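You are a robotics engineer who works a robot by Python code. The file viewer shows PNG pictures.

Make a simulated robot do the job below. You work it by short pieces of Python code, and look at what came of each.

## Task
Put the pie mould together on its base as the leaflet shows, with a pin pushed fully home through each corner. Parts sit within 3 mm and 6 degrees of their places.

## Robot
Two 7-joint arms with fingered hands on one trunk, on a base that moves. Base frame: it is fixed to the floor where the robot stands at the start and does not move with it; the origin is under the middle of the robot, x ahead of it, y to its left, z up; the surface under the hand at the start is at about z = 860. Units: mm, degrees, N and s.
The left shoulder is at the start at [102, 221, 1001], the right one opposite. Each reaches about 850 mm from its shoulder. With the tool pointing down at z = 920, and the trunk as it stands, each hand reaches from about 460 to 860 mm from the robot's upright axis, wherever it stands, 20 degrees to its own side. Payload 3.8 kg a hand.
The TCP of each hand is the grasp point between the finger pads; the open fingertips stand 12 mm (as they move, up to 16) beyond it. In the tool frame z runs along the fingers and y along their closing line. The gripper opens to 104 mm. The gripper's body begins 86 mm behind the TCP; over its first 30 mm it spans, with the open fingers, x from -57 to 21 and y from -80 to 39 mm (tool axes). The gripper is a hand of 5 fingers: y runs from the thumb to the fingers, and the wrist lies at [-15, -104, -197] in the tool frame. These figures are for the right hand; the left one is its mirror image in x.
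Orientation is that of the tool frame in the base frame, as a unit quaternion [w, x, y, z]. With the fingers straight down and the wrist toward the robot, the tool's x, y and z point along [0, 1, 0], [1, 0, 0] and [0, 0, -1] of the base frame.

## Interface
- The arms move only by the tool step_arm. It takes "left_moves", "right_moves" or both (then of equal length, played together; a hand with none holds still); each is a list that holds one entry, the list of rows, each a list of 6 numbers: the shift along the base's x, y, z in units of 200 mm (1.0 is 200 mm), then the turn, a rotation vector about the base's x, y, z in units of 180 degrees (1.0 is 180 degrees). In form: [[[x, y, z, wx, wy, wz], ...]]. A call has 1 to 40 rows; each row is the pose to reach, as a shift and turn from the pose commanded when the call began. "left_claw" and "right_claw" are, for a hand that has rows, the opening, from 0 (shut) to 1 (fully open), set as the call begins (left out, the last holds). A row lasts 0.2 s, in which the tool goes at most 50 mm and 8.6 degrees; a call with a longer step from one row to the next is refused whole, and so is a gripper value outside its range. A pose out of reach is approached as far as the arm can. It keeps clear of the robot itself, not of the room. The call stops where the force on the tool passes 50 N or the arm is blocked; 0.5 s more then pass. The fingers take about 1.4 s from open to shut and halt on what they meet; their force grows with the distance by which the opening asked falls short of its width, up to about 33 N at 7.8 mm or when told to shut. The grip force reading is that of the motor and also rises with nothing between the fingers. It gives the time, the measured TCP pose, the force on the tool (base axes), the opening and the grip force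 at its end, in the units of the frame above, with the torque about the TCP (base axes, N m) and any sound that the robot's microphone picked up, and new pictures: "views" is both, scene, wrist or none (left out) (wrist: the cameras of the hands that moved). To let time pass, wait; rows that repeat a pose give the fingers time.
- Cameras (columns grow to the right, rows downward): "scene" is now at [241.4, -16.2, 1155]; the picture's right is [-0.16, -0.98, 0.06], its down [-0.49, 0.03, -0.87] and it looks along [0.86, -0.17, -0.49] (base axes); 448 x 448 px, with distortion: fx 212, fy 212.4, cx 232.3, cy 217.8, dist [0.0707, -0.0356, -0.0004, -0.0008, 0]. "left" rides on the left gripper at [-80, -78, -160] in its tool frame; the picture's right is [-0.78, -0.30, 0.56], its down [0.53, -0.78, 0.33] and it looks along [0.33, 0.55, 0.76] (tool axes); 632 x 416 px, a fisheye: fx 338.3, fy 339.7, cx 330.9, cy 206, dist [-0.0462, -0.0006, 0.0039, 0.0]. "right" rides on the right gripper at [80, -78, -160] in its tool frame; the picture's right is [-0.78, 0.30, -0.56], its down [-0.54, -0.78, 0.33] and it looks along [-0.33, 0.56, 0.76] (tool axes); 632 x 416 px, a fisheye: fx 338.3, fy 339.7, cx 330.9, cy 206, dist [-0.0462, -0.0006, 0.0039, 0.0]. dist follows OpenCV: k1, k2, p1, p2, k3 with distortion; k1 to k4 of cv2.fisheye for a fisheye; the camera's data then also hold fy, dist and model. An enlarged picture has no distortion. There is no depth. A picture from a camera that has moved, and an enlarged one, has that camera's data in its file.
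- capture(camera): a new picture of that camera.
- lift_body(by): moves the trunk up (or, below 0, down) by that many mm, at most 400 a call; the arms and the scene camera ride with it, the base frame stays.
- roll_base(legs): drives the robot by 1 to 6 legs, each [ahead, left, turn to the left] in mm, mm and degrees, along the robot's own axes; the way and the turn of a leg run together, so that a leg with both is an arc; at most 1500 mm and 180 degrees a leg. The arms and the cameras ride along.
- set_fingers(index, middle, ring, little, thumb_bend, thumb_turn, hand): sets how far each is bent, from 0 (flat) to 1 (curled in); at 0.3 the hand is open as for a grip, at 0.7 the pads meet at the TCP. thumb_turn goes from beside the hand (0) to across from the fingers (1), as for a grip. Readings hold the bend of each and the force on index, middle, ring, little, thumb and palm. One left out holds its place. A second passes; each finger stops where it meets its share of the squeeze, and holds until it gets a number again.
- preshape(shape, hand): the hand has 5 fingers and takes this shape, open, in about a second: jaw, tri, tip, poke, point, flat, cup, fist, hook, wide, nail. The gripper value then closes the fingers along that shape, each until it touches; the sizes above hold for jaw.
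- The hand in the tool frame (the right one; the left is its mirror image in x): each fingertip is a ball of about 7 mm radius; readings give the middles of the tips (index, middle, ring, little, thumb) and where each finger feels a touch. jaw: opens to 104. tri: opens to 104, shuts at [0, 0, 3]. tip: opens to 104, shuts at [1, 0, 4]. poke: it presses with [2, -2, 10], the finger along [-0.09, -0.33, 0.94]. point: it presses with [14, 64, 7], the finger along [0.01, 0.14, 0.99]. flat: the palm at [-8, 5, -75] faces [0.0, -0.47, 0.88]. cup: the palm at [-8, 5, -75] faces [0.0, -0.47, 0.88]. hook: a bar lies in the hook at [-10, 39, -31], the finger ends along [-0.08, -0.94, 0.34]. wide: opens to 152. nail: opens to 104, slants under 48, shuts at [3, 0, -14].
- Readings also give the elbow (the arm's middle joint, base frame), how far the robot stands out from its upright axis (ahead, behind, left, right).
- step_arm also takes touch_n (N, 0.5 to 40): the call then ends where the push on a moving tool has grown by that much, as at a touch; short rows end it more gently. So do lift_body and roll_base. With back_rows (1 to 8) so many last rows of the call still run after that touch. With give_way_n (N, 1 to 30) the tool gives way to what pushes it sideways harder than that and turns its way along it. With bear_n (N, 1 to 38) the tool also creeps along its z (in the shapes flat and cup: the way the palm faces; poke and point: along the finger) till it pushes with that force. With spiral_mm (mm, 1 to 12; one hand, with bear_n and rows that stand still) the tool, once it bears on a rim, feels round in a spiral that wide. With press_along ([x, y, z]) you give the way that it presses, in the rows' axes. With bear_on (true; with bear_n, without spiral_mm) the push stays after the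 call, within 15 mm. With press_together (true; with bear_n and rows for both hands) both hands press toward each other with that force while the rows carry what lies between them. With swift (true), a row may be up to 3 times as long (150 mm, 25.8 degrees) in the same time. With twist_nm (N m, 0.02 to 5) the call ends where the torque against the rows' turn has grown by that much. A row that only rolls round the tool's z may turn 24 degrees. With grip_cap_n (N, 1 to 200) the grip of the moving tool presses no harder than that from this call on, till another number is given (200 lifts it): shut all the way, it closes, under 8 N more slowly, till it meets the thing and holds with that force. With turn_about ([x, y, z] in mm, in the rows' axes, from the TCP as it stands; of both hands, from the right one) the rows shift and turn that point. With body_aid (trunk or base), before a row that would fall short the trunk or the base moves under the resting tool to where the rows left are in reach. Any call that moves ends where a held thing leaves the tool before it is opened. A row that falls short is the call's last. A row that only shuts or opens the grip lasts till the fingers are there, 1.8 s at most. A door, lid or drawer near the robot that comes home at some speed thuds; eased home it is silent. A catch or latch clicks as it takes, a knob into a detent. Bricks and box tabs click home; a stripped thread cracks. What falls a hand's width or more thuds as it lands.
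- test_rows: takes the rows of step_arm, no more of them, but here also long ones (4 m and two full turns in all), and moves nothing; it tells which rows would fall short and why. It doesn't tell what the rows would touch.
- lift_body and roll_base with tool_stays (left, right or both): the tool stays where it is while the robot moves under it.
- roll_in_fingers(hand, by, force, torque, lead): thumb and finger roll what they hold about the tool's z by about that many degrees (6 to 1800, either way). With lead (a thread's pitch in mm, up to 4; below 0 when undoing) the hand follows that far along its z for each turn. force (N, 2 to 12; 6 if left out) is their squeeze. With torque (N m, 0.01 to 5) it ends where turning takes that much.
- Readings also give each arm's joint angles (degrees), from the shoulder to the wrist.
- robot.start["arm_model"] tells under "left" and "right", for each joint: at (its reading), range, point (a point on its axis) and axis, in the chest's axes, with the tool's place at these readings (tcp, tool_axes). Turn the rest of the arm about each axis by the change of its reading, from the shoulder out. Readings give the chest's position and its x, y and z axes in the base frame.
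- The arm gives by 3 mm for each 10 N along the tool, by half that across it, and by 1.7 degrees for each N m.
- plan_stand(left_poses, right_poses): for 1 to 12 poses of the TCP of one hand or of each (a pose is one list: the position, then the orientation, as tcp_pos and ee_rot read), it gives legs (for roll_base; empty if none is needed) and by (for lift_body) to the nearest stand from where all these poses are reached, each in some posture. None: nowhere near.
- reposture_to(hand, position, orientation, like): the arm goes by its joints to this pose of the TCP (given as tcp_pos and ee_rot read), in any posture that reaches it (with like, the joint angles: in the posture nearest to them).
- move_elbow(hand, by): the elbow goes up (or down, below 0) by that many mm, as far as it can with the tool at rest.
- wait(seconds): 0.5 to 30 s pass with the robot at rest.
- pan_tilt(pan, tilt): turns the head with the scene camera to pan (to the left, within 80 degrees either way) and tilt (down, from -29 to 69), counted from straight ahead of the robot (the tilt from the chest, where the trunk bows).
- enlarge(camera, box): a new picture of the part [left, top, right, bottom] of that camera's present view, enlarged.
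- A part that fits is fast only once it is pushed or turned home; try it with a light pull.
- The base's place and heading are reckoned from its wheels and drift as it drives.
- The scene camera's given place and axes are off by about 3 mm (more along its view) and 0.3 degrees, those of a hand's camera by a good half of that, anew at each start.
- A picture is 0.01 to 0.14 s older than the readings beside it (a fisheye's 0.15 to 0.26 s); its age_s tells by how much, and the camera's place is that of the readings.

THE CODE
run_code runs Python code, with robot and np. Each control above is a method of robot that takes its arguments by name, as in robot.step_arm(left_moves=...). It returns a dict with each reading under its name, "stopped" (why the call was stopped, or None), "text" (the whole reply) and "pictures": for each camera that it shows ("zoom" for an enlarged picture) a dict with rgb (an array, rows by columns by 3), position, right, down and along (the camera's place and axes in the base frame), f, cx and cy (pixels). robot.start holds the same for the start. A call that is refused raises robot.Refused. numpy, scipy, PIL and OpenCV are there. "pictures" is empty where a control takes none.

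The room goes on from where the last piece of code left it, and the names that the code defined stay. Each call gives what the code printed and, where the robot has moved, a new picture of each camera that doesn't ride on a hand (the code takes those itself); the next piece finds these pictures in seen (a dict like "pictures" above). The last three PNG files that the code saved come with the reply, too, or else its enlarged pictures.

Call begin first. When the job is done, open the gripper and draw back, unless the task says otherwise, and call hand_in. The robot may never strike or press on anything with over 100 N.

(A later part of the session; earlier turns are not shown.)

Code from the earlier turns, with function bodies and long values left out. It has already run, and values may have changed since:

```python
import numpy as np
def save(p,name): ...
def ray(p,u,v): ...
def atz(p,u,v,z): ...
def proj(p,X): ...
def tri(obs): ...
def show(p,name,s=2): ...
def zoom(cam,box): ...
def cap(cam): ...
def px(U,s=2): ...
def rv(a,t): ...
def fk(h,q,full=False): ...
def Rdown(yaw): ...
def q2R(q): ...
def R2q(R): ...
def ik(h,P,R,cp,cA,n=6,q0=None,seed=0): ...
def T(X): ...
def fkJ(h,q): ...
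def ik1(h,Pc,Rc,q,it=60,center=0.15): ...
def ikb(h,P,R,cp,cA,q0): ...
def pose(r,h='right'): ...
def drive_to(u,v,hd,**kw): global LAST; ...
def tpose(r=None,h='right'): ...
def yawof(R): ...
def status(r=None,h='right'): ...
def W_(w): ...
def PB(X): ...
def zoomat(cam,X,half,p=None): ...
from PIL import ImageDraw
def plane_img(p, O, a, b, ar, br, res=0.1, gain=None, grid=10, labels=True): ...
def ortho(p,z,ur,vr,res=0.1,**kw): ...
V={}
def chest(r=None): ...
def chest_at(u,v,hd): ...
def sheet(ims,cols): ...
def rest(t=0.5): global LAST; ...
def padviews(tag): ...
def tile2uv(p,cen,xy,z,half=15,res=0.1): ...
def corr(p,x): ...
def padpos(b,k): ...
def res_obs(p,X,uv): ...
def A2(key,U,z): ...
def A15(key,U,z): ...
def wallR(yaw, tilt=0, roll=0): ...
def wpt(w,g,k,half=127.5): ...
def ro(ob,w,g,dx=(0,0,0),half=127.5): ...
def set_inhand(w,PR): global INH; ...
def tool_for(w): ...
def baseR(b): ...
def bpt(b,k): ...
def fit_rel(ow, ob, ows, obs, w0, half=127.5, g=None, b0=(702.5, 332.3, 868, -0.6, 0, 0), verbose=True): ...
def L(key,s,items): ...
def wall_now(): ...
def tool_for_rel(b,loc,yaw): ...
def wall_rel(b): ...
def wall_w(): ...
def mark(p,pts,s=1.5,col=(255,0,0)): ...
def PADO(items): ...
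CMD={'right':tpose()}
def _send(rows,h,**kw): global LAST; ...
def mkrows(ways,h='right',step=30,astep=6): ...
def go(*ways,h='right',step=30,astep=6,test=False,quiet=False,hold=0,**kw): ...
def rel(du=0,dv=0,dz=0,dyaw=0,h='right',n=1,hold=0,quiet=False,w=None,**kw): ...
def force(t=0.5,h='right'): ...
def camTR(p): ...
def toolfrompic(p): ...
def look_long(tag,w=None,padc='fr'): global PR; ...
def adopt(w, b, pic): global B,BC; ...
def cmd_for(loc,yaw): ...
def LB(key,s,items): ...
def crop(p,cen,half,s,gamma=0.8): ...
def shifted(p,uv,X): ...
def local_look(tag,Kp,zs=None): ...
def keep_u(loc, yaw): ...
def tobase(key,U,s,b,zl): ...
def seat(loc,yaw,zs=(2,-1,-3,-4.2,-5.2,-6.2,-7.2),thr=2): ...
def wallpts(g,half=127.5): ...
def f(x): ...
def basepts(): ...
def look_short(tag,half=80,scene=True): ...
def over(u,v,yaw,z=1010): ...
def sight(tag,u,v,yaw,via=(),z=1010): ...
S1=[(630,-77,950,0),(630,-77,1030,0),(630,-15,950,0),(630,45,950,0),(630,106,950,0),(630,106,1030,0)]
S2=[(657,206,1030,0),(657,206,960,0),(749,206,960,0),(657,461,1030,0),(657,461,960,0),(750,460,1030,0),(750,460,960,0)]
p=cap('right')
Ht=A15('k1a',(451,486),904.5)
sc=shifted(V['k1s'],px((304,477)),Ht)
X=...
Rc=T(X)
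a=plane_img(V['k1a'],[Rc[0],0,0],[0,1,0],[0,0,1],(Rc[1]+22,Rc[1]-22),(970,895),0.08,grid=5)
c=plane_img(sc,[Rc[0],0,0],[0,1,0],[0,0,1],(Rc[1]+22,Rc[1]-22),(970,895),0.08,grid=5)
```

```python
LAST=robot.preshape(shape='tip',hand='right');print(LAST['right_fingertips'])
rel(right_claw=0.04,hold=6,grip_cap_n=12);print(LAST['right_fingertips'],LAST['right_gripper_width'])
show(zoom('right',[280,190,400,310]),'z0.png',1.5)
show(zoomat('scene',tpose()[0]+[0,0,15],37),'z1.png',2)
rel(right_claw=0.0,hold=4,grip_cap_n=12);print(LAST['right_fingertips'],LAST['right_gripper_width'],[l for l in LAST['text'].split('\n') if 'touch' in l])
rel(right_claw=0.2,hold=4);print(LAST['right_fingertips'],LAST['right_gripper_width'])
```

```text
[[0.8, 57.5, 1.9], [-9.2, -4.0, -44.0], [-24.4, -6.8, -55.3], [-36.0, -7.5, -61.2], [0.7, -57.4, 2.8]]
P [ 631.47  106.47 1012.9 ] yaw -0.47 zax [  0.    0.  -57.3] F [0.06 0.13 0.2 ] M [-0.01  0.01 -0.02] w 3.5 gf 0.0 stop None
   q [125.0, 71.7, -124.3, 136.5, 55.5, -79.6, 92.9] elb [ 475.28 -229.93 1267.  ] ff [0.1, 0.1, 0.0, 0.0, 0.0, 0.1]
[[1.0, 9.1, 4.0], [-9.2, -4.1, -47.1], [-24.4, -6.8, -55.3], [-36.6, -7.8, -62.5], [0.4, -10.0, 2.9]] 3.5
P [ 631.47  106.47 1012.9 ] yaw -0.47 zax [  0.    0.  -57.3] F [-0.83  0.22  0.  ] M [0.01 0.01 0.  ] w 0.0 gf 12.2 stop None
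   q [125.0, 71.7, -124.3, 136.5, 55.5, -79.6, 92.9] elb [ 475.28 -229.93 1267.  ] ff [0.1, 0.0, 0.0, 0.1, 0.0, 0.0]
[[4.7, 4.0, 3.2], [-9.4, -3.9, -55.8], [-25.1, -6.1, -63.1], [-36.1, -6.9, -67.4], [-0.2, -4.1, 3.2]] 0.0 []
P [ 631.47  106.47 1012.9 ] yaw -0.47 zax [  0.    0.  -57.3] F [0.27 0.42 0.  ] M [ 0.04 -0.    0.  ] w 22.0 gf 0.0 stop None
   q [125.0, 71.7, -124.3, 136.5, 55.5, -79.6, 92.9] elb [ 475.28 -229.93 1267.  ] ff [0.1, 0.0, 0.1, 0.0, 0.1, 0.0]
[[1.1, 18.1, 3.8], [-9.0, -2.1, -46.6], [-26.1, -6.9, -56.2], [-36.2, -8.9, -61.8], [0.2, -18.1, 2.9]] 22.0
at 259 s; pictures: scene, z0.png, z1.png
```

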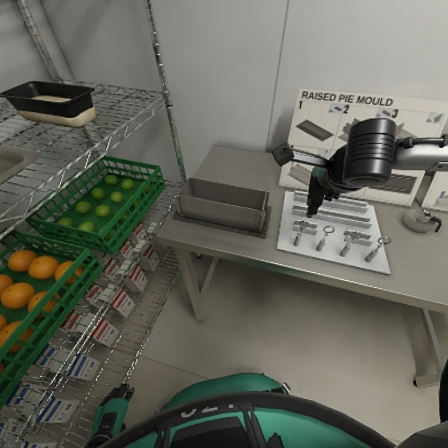

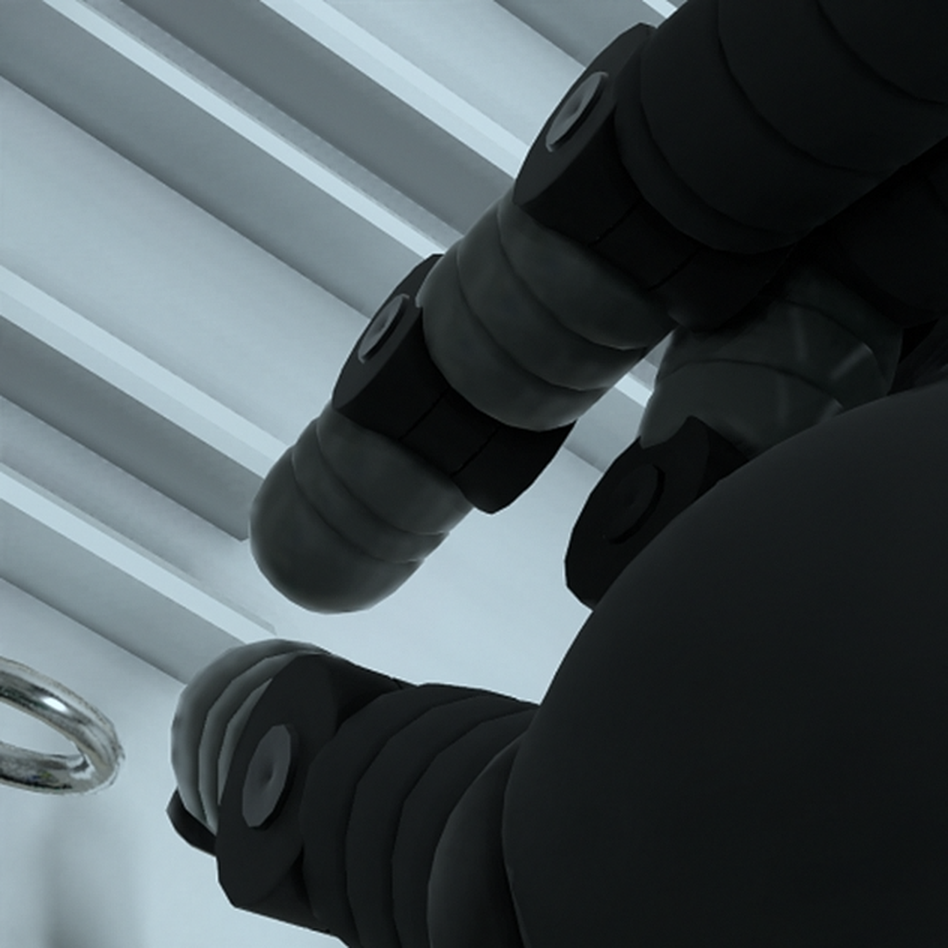

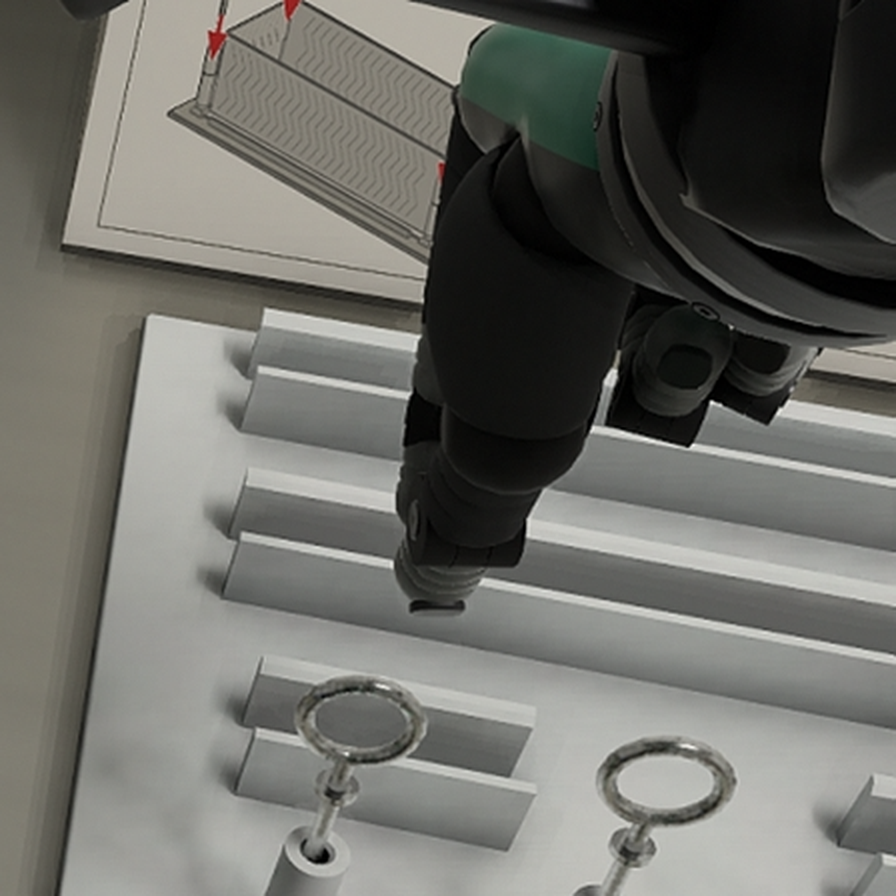

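```python
LAST=robot.preshape(shape='tri',hand='right')
rel(right_claw=0.25,hold=6,quiet=True);print(LAST['right_fingertips'])
Pt,Rtl=toolfrompic(V['k1']);neck=np.array([633.2,103.8,933.0])
d=neck-Rtl@np.array([0.3,0,3.2])-Pt;print(Pt,d)
rel(du=d[0],dv=d[1],dz=-30,n=3,quiet=True)
rel(dz=d[2]+30,n=6,touch_n=4);rest()
def pinlook(tag,X,hw=50,sh=60):
    p=cap('right');V[tag]=p;V[tag+'a']=zoomat('right',X,hw,p);show(V[tag+'a'],'z0.png',1.5)
    V[tag+'s']=zoomat('scene',X,37);V[tag+'sc']=crop(V[tag+'s'],(224,224),150,3,1.0);show(V[tag+'sc'],'z1.png',1)
    print('tool',toolfrompic(p)[0])
pinlook('k2',(633,104,928),60)
```

```text
[[7.1, 20.1, 4.2], [-8.8, 20.4, 3.0], [-25.0, -6.9, -55.3], [-36.2, -8.3, -61.2], [0.2, -20.6, 3.3]]
[ 632.11  105.75 1013.96] [  1.09  -2.26 -77.76]
P [634.08 104.36 937.2 ] yaw -0.47 zax [  0.    0.  -57.3] F [0.05 0.44 0.9 ] M [-0.    0.01 -0.01] w 27.5 gf 0.1 stop None
   q [110.3, 69.9, -125.3, 133.5, 41.5, -74.2, 99.6] elb [ 488.05 -218.48 1241.3 ] ff [0.0, 0.1, 0.0, 0.0, 0.1, 0.0]
tool [633.2  104.3  937.67]
at 266 s; pictures: scene, z0.png, z1.png
```

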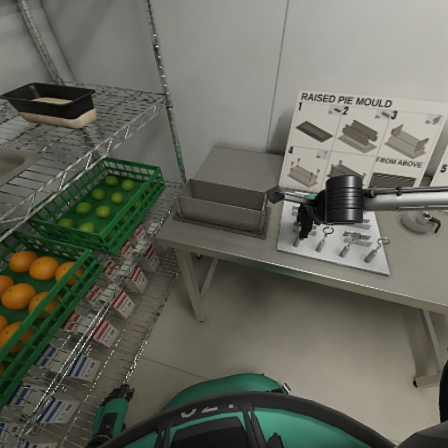

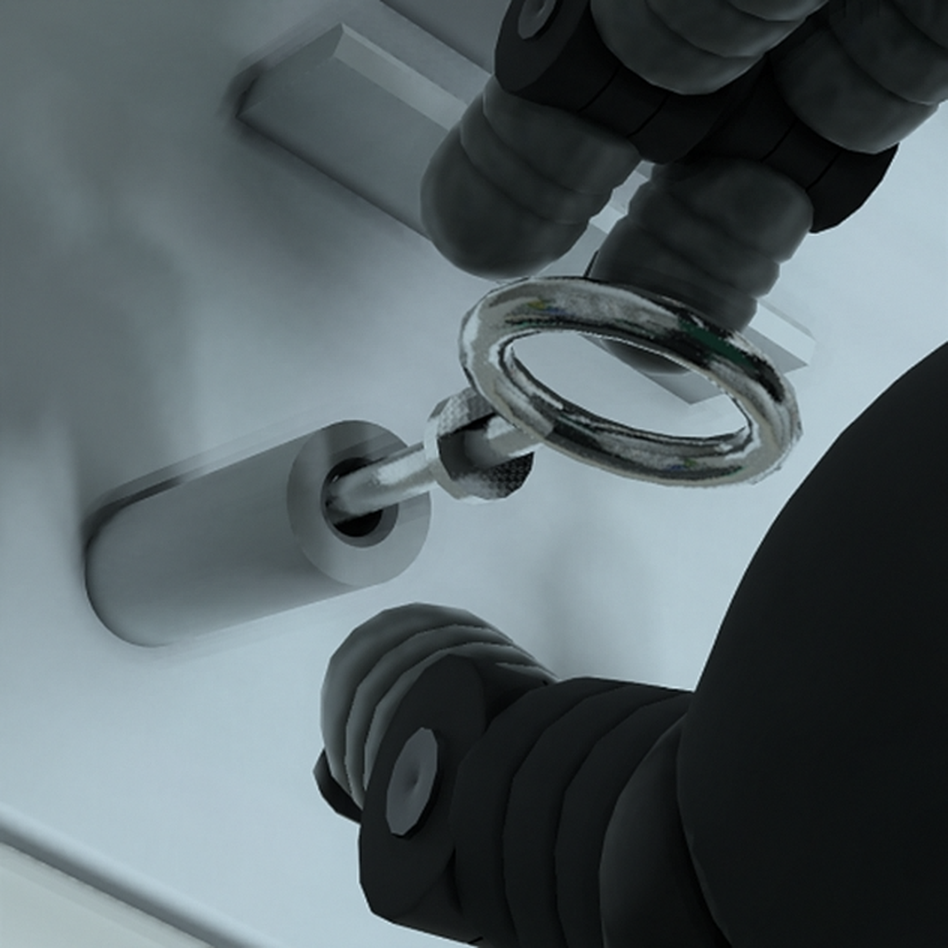

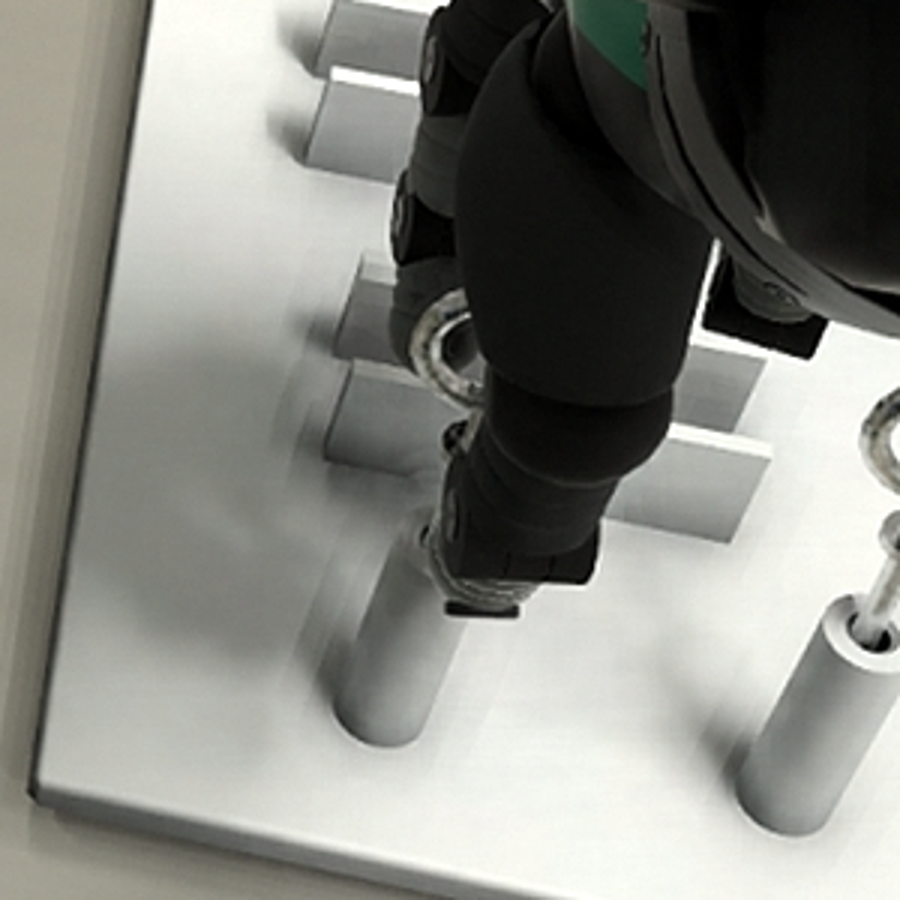

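```python
Pt,Rtl=toolfrompic(V['k2']);ft=np.array(LAST['right_fingertips'])
def circ(d,p,X,r,s,col):
    u,v=(proj(p,PB(X))[0]+0.5)*s-0.5;c=PB(X)-p['position'];rr=r*p['f']/(c@p['along'])*s;d.ellipse([u-rr,v-rr,u+rr,v+rr],outline=col)
im=mark(V['k2a'],{'tcp':Pt+Rtl@[0.3,0,3.2]});d=ImageDraw.Draw(im)
for i in (0,1,4): circ(d,V['k2a'],Pt+Rtl@ft[i],7,1.5,(255,0,0))
im.save('z0.png')
print('holder',A15('k2a',(359,503),904.5),'collar',A15('k2a',(486,446),926.7),'ring',A15('k2a',(630,382),947.2),Pt)
```

```text
{'tcp': (521, 421)}
holder [632.9  102.35 904.5 ] collar [633.46 103.12 926.7 ] ring [634.39 103.38 947.2 ] [633.2  104.3  937.67]
at 266 s; pictures: z0.png
```

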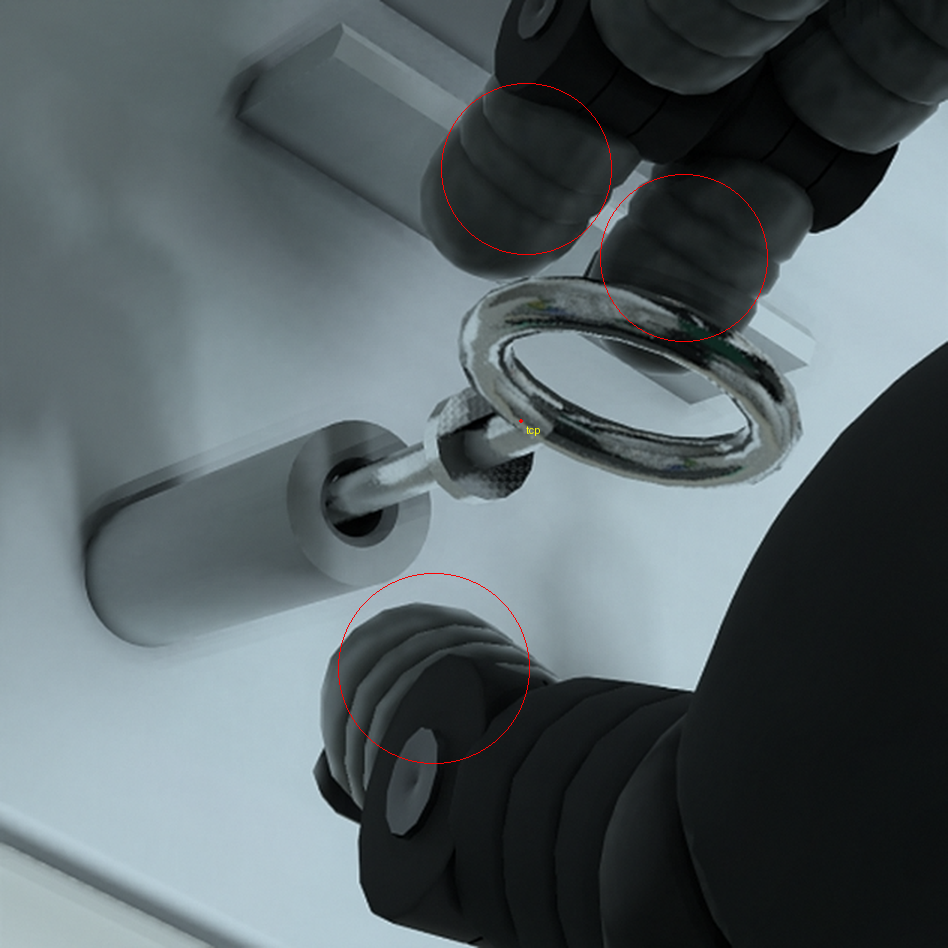

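```python
rel(du=1.5,dv=-1.0,dz=-0.5,hold=1,quiet=True)
rel(right_claw=0.1,hold=3,quiet=True)
rel(right_claw=0.0,hold=8,grip_cap_n=10);print(LAST['right_fingertips'],[l for l in LAST['text'].split('\n') if 'touch' in l]);force()
pinlook('k3',(633,104,928),60)
```

```text
P [633.27 103.41 936.7 ] yaw -0.47 zax [ -0.03   0.16 -57.3 ] F [-2.71 -0.17  2.4 ] M [0.02 0.01 0.02] w 1.1 gf 5.0 stop None
   q [110.3, 70.1, -125.3, 133.3, 41.5, -73.9, 99.3] elb [ 487.46 -220.3  1240.8 ] ff [3.0, 1.4, 0.0, 0.1, 4.6, 0.0]
[[8.0, 6.6, 4.0], [-8.5, 3.2, 2.8], [-24.9, -5.5, -62.2], [-35.9, -7.5, -67.9], [-0.7, -7.4, 3.1]] ['right_touch: [[4.7, 4.4, 4.7], [-3.2, 2.8, 3.0], -, -, [-0.3, -3.7, 5.4]]']
   mean F [-2.4  -0.05  2.55] M [0. 0. 0.] z 936.7 []
tool [633.59 103.37 938.39]
at 272 s; pictures: scene, z0.png, z1.png
```

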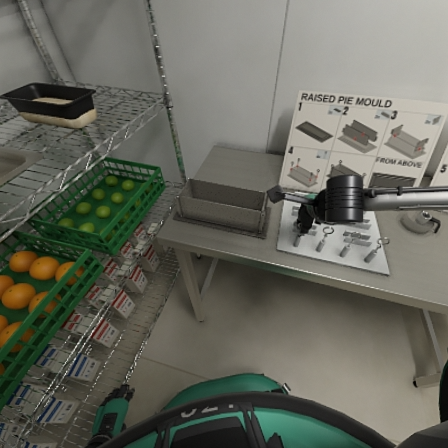

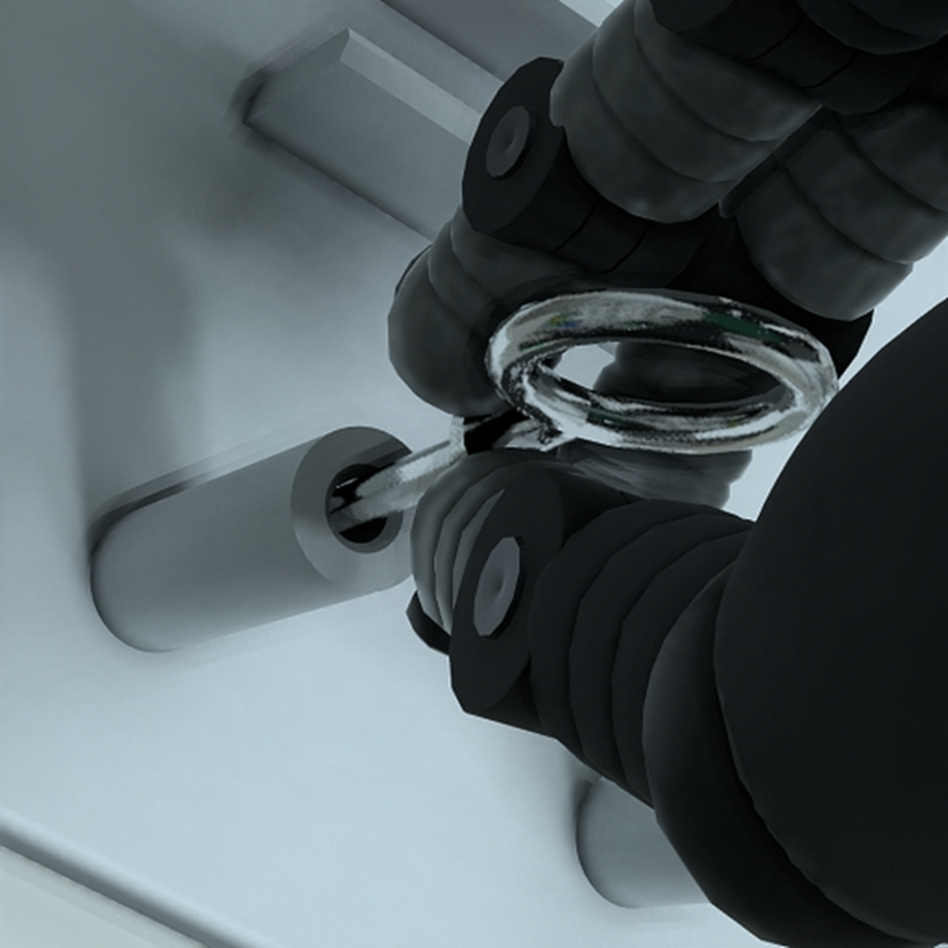

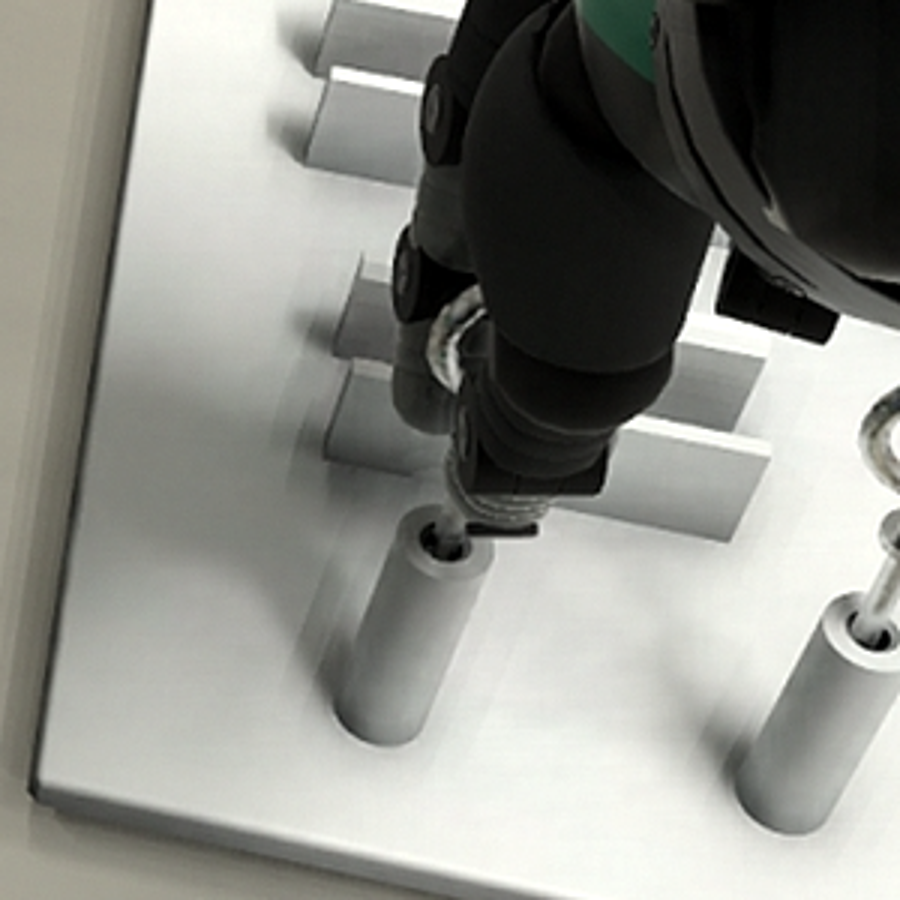

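```python
rel(du=-1.5,dz=3,n=2,quiet=True);force();print(LAST['right_fingertips'],LAST['right_finger forces'])
rel(dz=18,n=4,quiet=True);force();print(LAST['right_fingertips'],LAST['right_finger forces'],[l for l in LAST['text'].split('\n') if 'touch' in l])
pinlook('k4',(633,104,940),65)
```

```text
mean F [-0.86 -0.12  0.1 ] M [0.   0.02 0.02] z 939.9 []
[[7.4, 5.0, 2.9], [-9.4, 1.9, 2.2], [-25.0, -5.3, -63.8], [-36.5, -6.1, -69.0], [-0.1, -4.8, 1.4]] [4.6, 2.5, 0.0, 0.0, 6.7, 0.0]
   mean F [-0.51  0.04 -0.08] M [ 0.03  0.04 -0.02] z 958.2 []
[[7.4, 5.0, 2.9], [-9.1, 2.4, 2.9], [-25.1, -4.4, -65.0], [-36.2, -5.4, -70.7], [-0.1, -6.9, 1.9]] [5.0, 3.5, 0.0, 0.0, 5.6, 0.0] ['right_touch: [[6.1, 2.6, 2.5], [-6.1, 4.6, -2.2], -, -, [0.2, -1.6, 3.2]]']
tool [634.34 103.22 958.28]
at 275 s; pictures: scene, z0.png, z1.png
```

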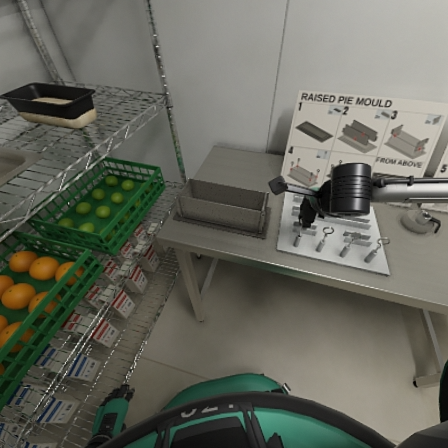

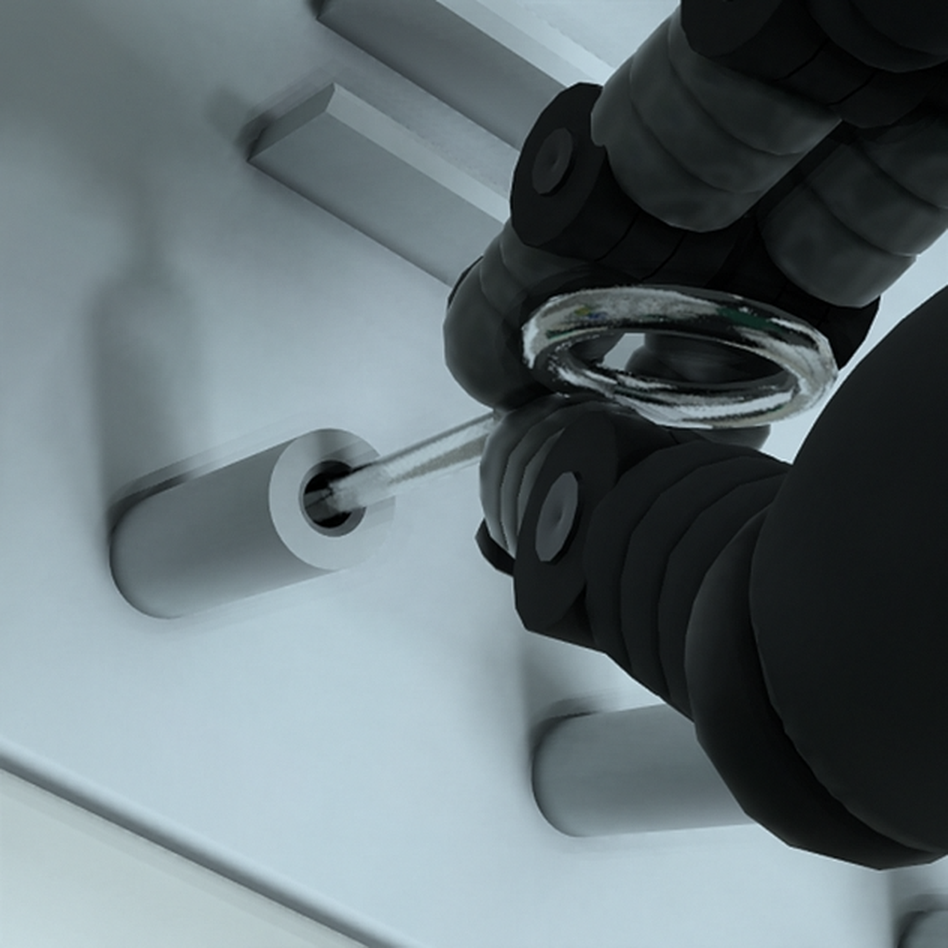

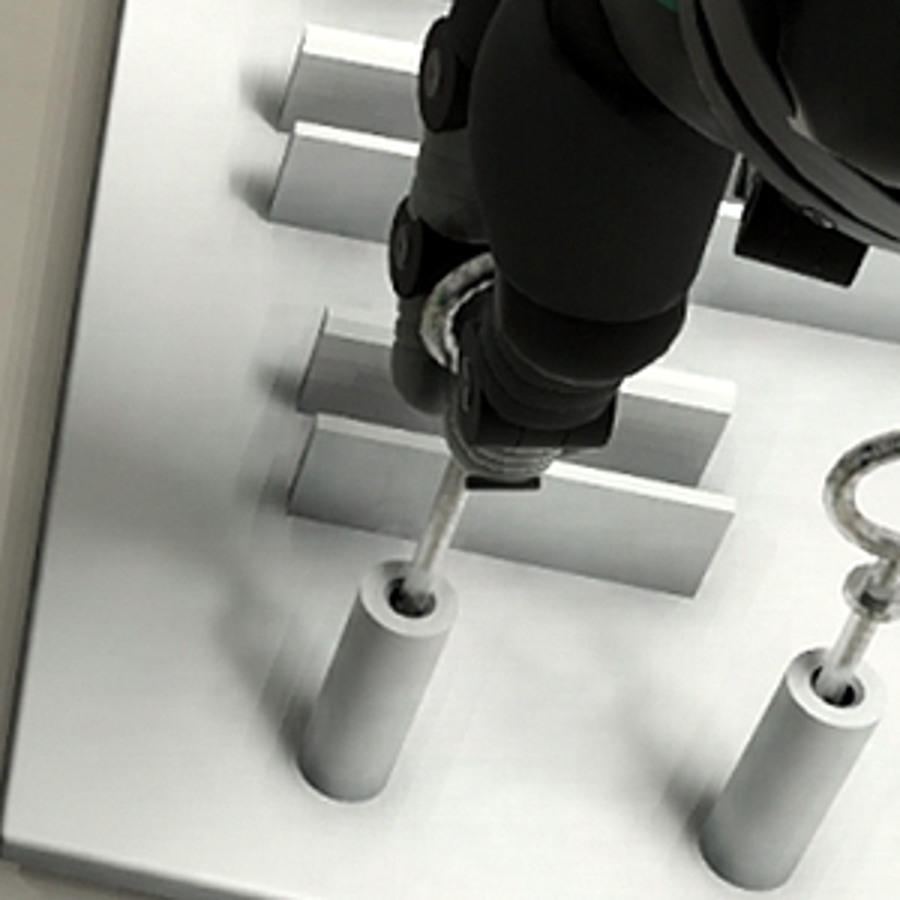

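```python
rel(dz=-18,n=5,touch_n=4,quiet=True);force()
rel(right_claw=0.25,hold=6,quiet=True);print(LAST['right_fingertips'])
rel(dz=45,n=4,quiet=True)
LAST=robot.preshape(shape='tip',hand='right')
rel(right_claw=0.22,hold=6);print(LAST['right_fingertips'])
pinlook('k5',(633,104,930),50)
```

```text
mean F [-0.41  0.34  0.44] M [0.02 0.01 0.01] z 940.1 []
[[7.9, 20.5, 3.6], [-9.3, 20.8, 4.0], [-25.4, -6.8, -55.1], [-36.7, -8.8, -61.5], [0.5, -20.7, 2.9]]
P [631.59 104.17 984.3 ] yaw -0.47 zax [  0.04   0.25 -57.3 ] F [ 1.02 -0.15  0.1 ] M [ 0.01  0.   -0.01] w 23.4 gf 0.0 stop None
   q [113.8, 72.6, -119.2, 135.7, 49.0, -78.6, 93.9] elb [ 474.47 -228.1  1245.1 ] ff [0.1, 0.0, 0.0, 0.0, 0.0, 0.0]
[[-0.1, 17.9, 4.1], [-9.1, -4.2, -47.4], [-25.4, -6.8, -55.1], [-36.7, -8.8, -61.5], [0.2, -18.8, 2.4]]
tool [633.57 105.07 986.26]
at 285 s; pictures: scene, z0.png, z1.png
```

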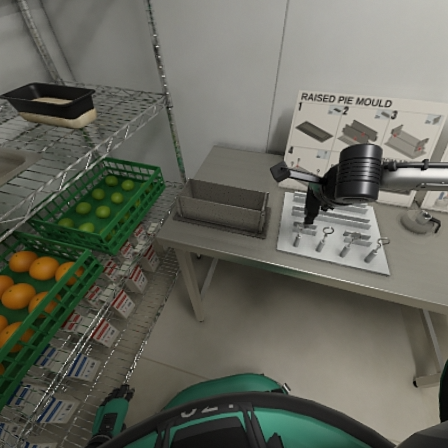

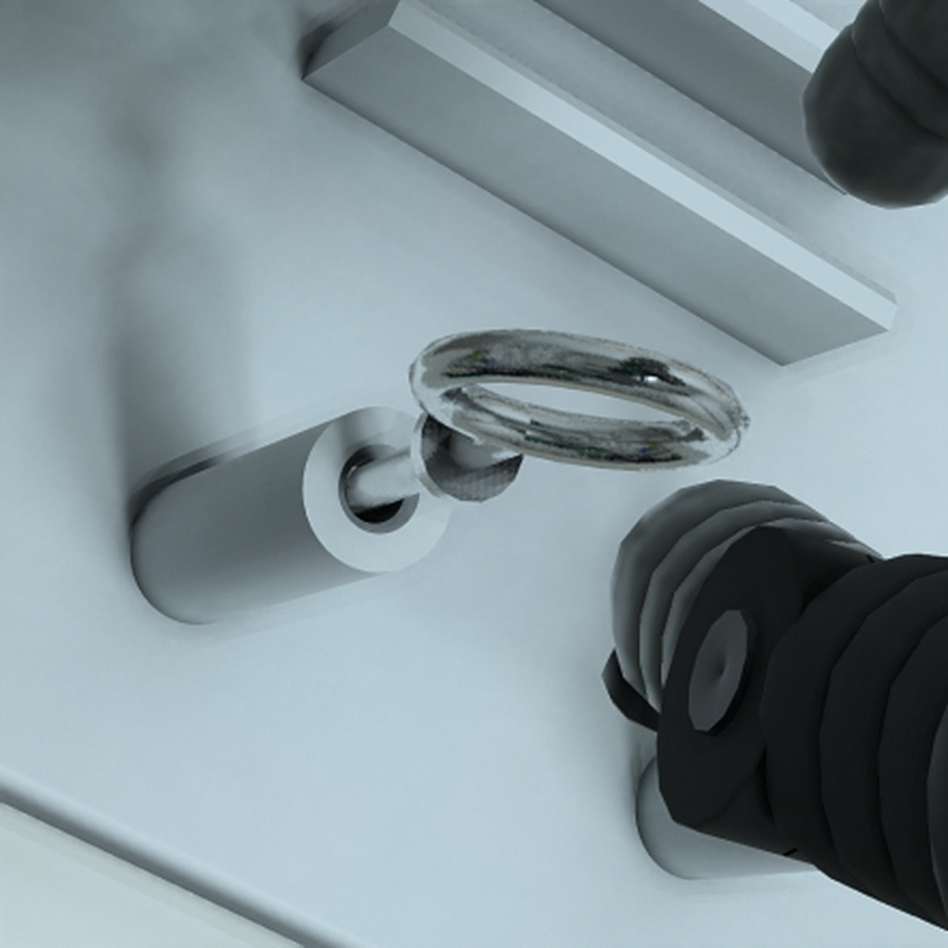

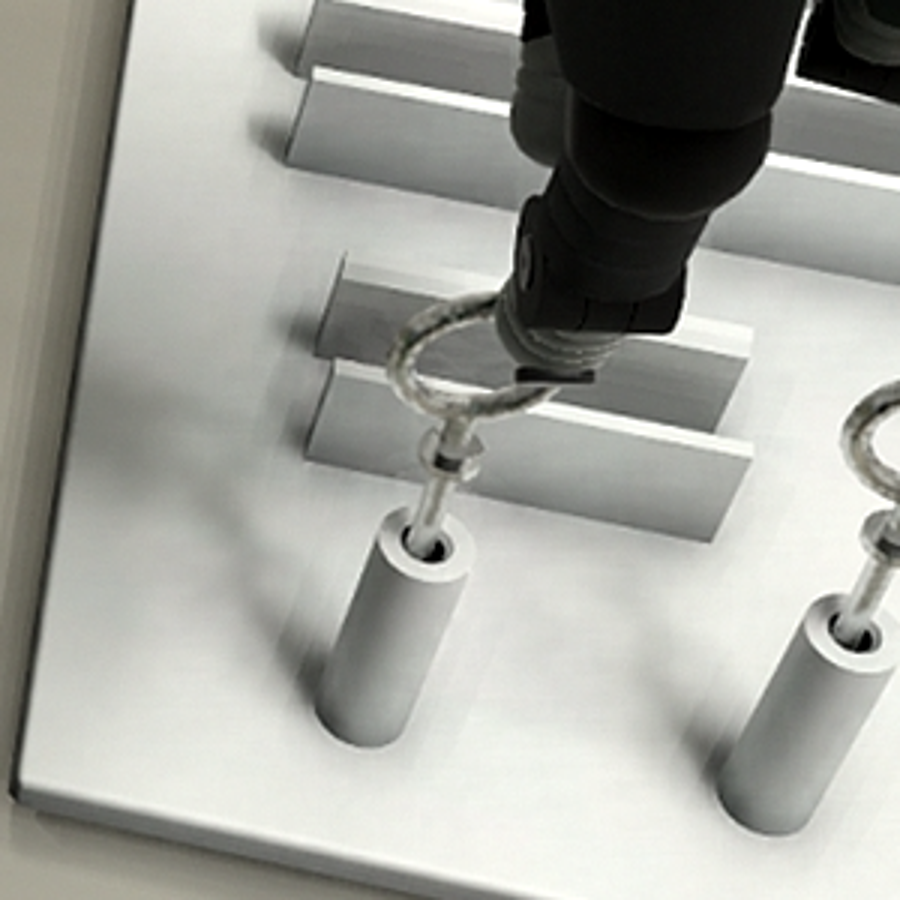

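```python
PIN=np.array([-0.5,-1.8,6.3])
col=A15('k5a',(472,454),926.7);print('holder',A15('k5a',(378,489),904.5),'collar',col,'ring',A15('k5a',(579,399),947.2))
Pt,Rtl=toolfrompic(V['k5']);d=col+[0,0,6]-Rtl@PIN-Pt;print(d)
rel(du=d[0],dv=d[1],dz=-10,n=2,quiet=True)
rel(dz=d[2]+10,n=5,touch_n=4);rest()
pinlook('k6',(633,104,928),60)
def tipmarks(tag):
    Pt,Rtl=toolfrompic(V[tag]);ft=np.array(LAST['right_fingertips'])+[-0.8,-1.5,3]
    im=mark(V[tag+'a'],{'pinch':Pt+Rtl@PIN});d=ImageDraw.Draw(im)
    for i in (0,4): circ(d,V[tag+'a'],Pt+Rtl@ft[i],7,1.5,(255,0,0))
    im.save('z0.png')
tipmarks('k6')
```

```text
holder [632.96 103.47 904.5 ] collar [632.04 104.67 926.7 ] ring [632.68 105.81 947.2 ]
[  0.28   0.07 -47.26]
P [634.13 103.1  937.4 ] yaw -0.47 zax [  0.04   0.25 -57.3 ] F [-0.33 -0.55  0.4 ] M [0.02 0.03 0.02] w 23.4 gf 0.2 stop None
   q [110.5, 70.3, -124.9, 133.7, 41.9, -74.4, 99.0] elb [ 484.29 -219.57 1236.7 ] ff [0.0, 0.1, 0.0, 0.0, 0.1, 0.1]
tool [634.05 103.73 938.48]
{'pinch': (517, 445)}
at 288 s; pictures: scene, z1.png, z0.png
```

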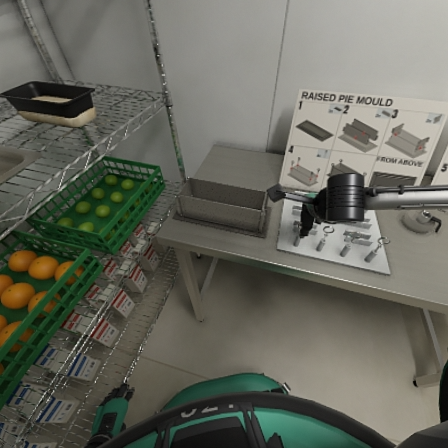

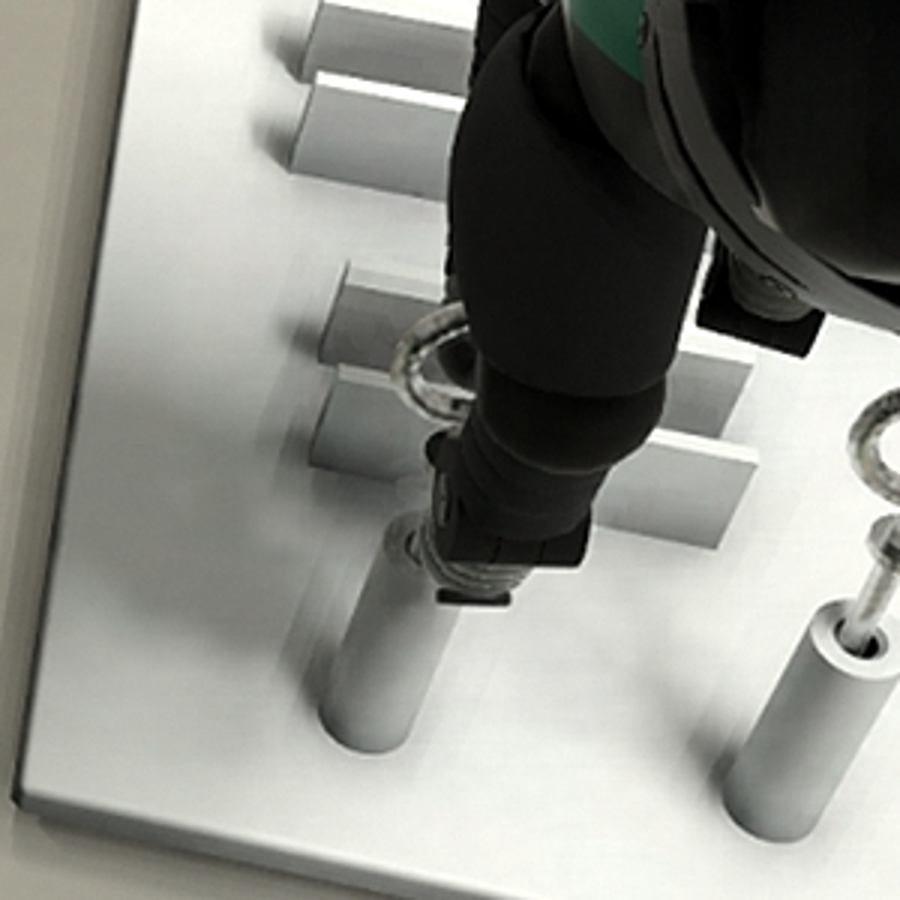

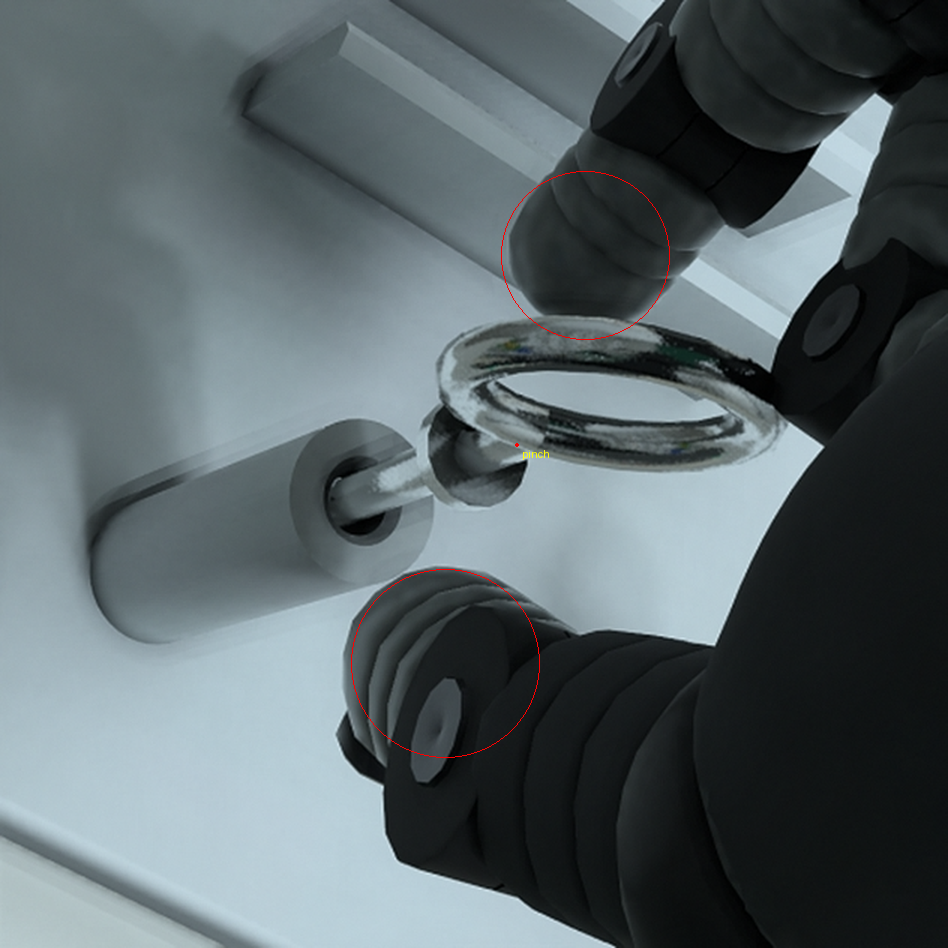

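```python
def touch(): return [l for l in LAST['text'].split('\n') if 'touch' in l]
rel(right_claw=0.09,hold=3,quiet=True)
rel(right_claw=0.0,hold=9,grip_cap_n=7);print(LAST['right_fingertips'],touch());force();force()
print(LAST['right_fingertips'],LAST['right_finger forces'],touch())
pinlook('k7',(633,104,928),60)
```

```text
P [633.82 103.94 939.7 ] yaw -0.31 zax [  0.07   0.09 -57.3 ] F [-0.09 -0.89  2.7 ] M [-0.02 -0.02 -0.03] w 7.0 gf 4.4 stop None
   q [110.6, 70.4, -124.8, 133.8, 42.0, -74.4, 98.9] elb [ 484.49 -219.82 1238.7 ] ff [3.3, 0.0, 0.1, 0.1, 3.9, 0.0]
[[2.2, 8.8, 2.4], [-9.3, -3.3, -54.6], [-25.1, -6.1, -61.4], [-36.0, -7.5, -66.7], [-0.1, -7.5, 2.1]] ['right_touch: [[3.6, 5.3, 6.7], -, -, -, [1.3, -2.5, 6.6]]']
   mean F [ 0.13 -0.88  2.83] M [0.01 0.03 0.01] z 939.7 []
   mean F [-0.07 -0.65  3.24] M [-0.   -0.02 -0.01] z 939.9 []
[[0.9, 8.4, 2.6], [-9.3, -3.3, -54.6], [-25.1, -6.1, -61.4], [-36.0, -7.5, -66.7], [0.3, -7.0, 2.2]] [3.2, 0.0, 0.0, 0.0, 4.3, 0.1] ['right_touch: [[2.1, 4.9, 6.5], -, -, -, [0.9, -3.4, 5.6]]']
tool [634.03 102.65 939.66]
at 294 s; pictures: scene, z0.png, z1.png
```

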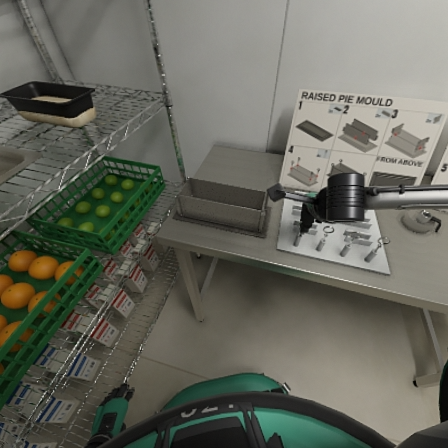

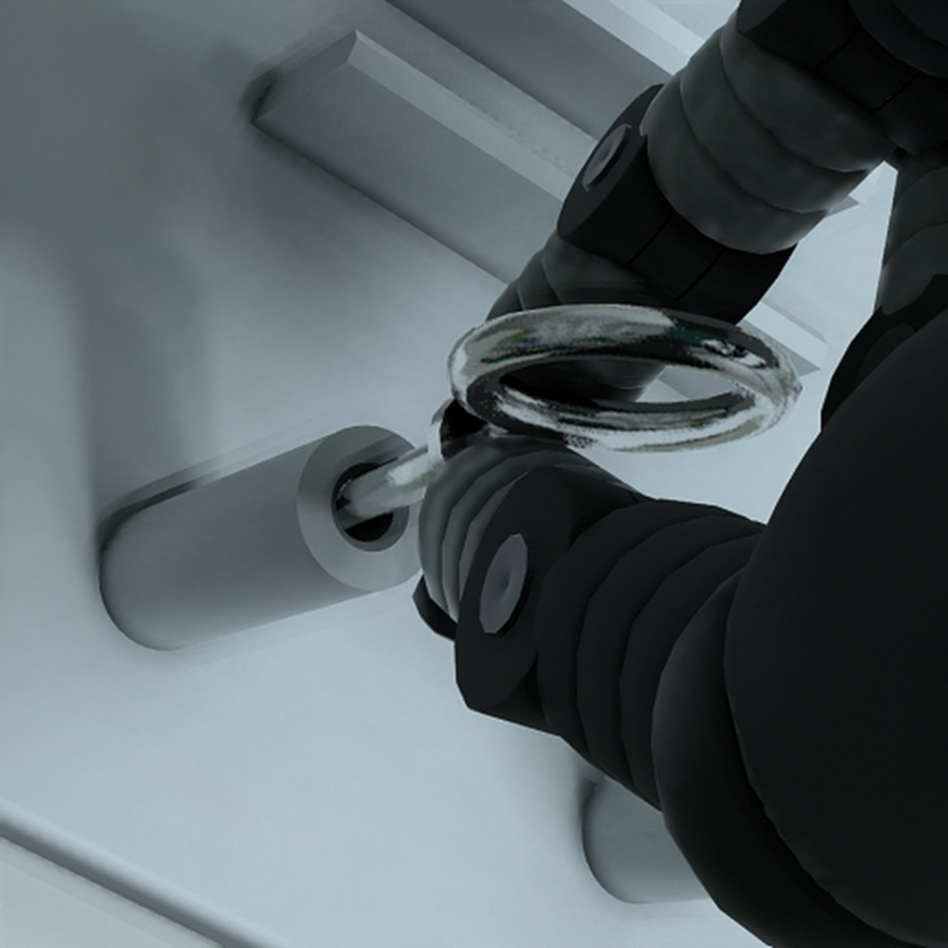

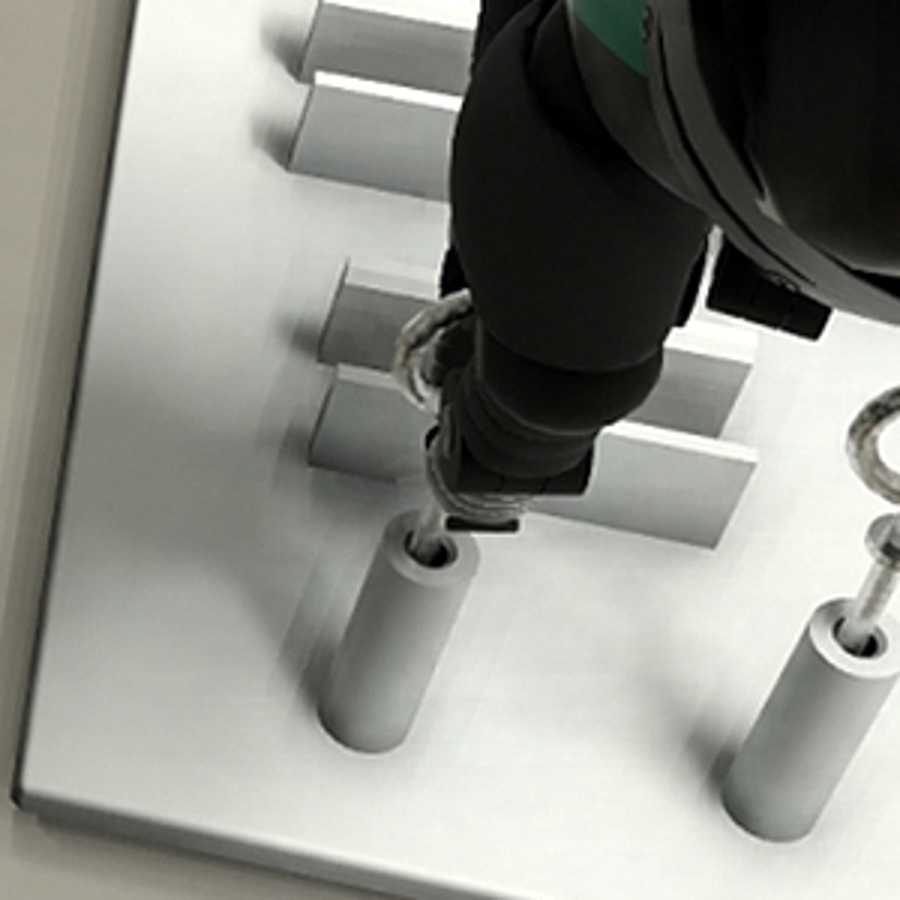

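```python
rel(right_claw=0.14,hold=4,quiet=True)
rel(dz=2.8,dv=0.4,hold=1,quiet=True)
rel(right_claw=0.0,hold=10,grip_cap_n=7);force();force()
print(LAST['right_fingertips'],LAST['right_finger forces'],touch(),LAST['right_gripper_width'])
pinlook('k8',(633,104,928),60)
```

```text
P [633.47 104.56 941.  ] yaw -0.31 zax [  0.07   0.09 -57.3 ] F [-0.13 -0.8   0.7 ] M [-0.02 -0.03  0.02] w 4.0 gf 4.8 stop None
   q [110.7, 70.3, -124.6, 133.9, 42.2, -74.6, 98.8] elb [ 483.27 -220.82 1240.7 ] ff [3.8, 0.1, 0.0, 0.0, 4.4, 0.0]
   mean F [-0.17 -1.05  0.52] M [ 0.01 -0.01 -0.03] z 941.0 []
   mean F [-0.56 -1.06  0.79] M [-0.04  0.03  0.01] z 941.0 []
[[2.9, 6.5, 3.5], [-8.2, -1.5, -57.5], [-24.7, -4.4, -63.6], [-35.8, -6.2, -69.5], [0.4, -6.9, 1.7]] [3.7, 0.1, 0.0, 0.0, 4.4, 0.0] ['right_touch: [[1.6, 3.4, 5.0], -, -, -, [2.0, -1.1, 3.8]]'] 4.0
tool [632.99 103.41 940.21]
at 300 s; pictures: scene, z0.png, z1.png
```

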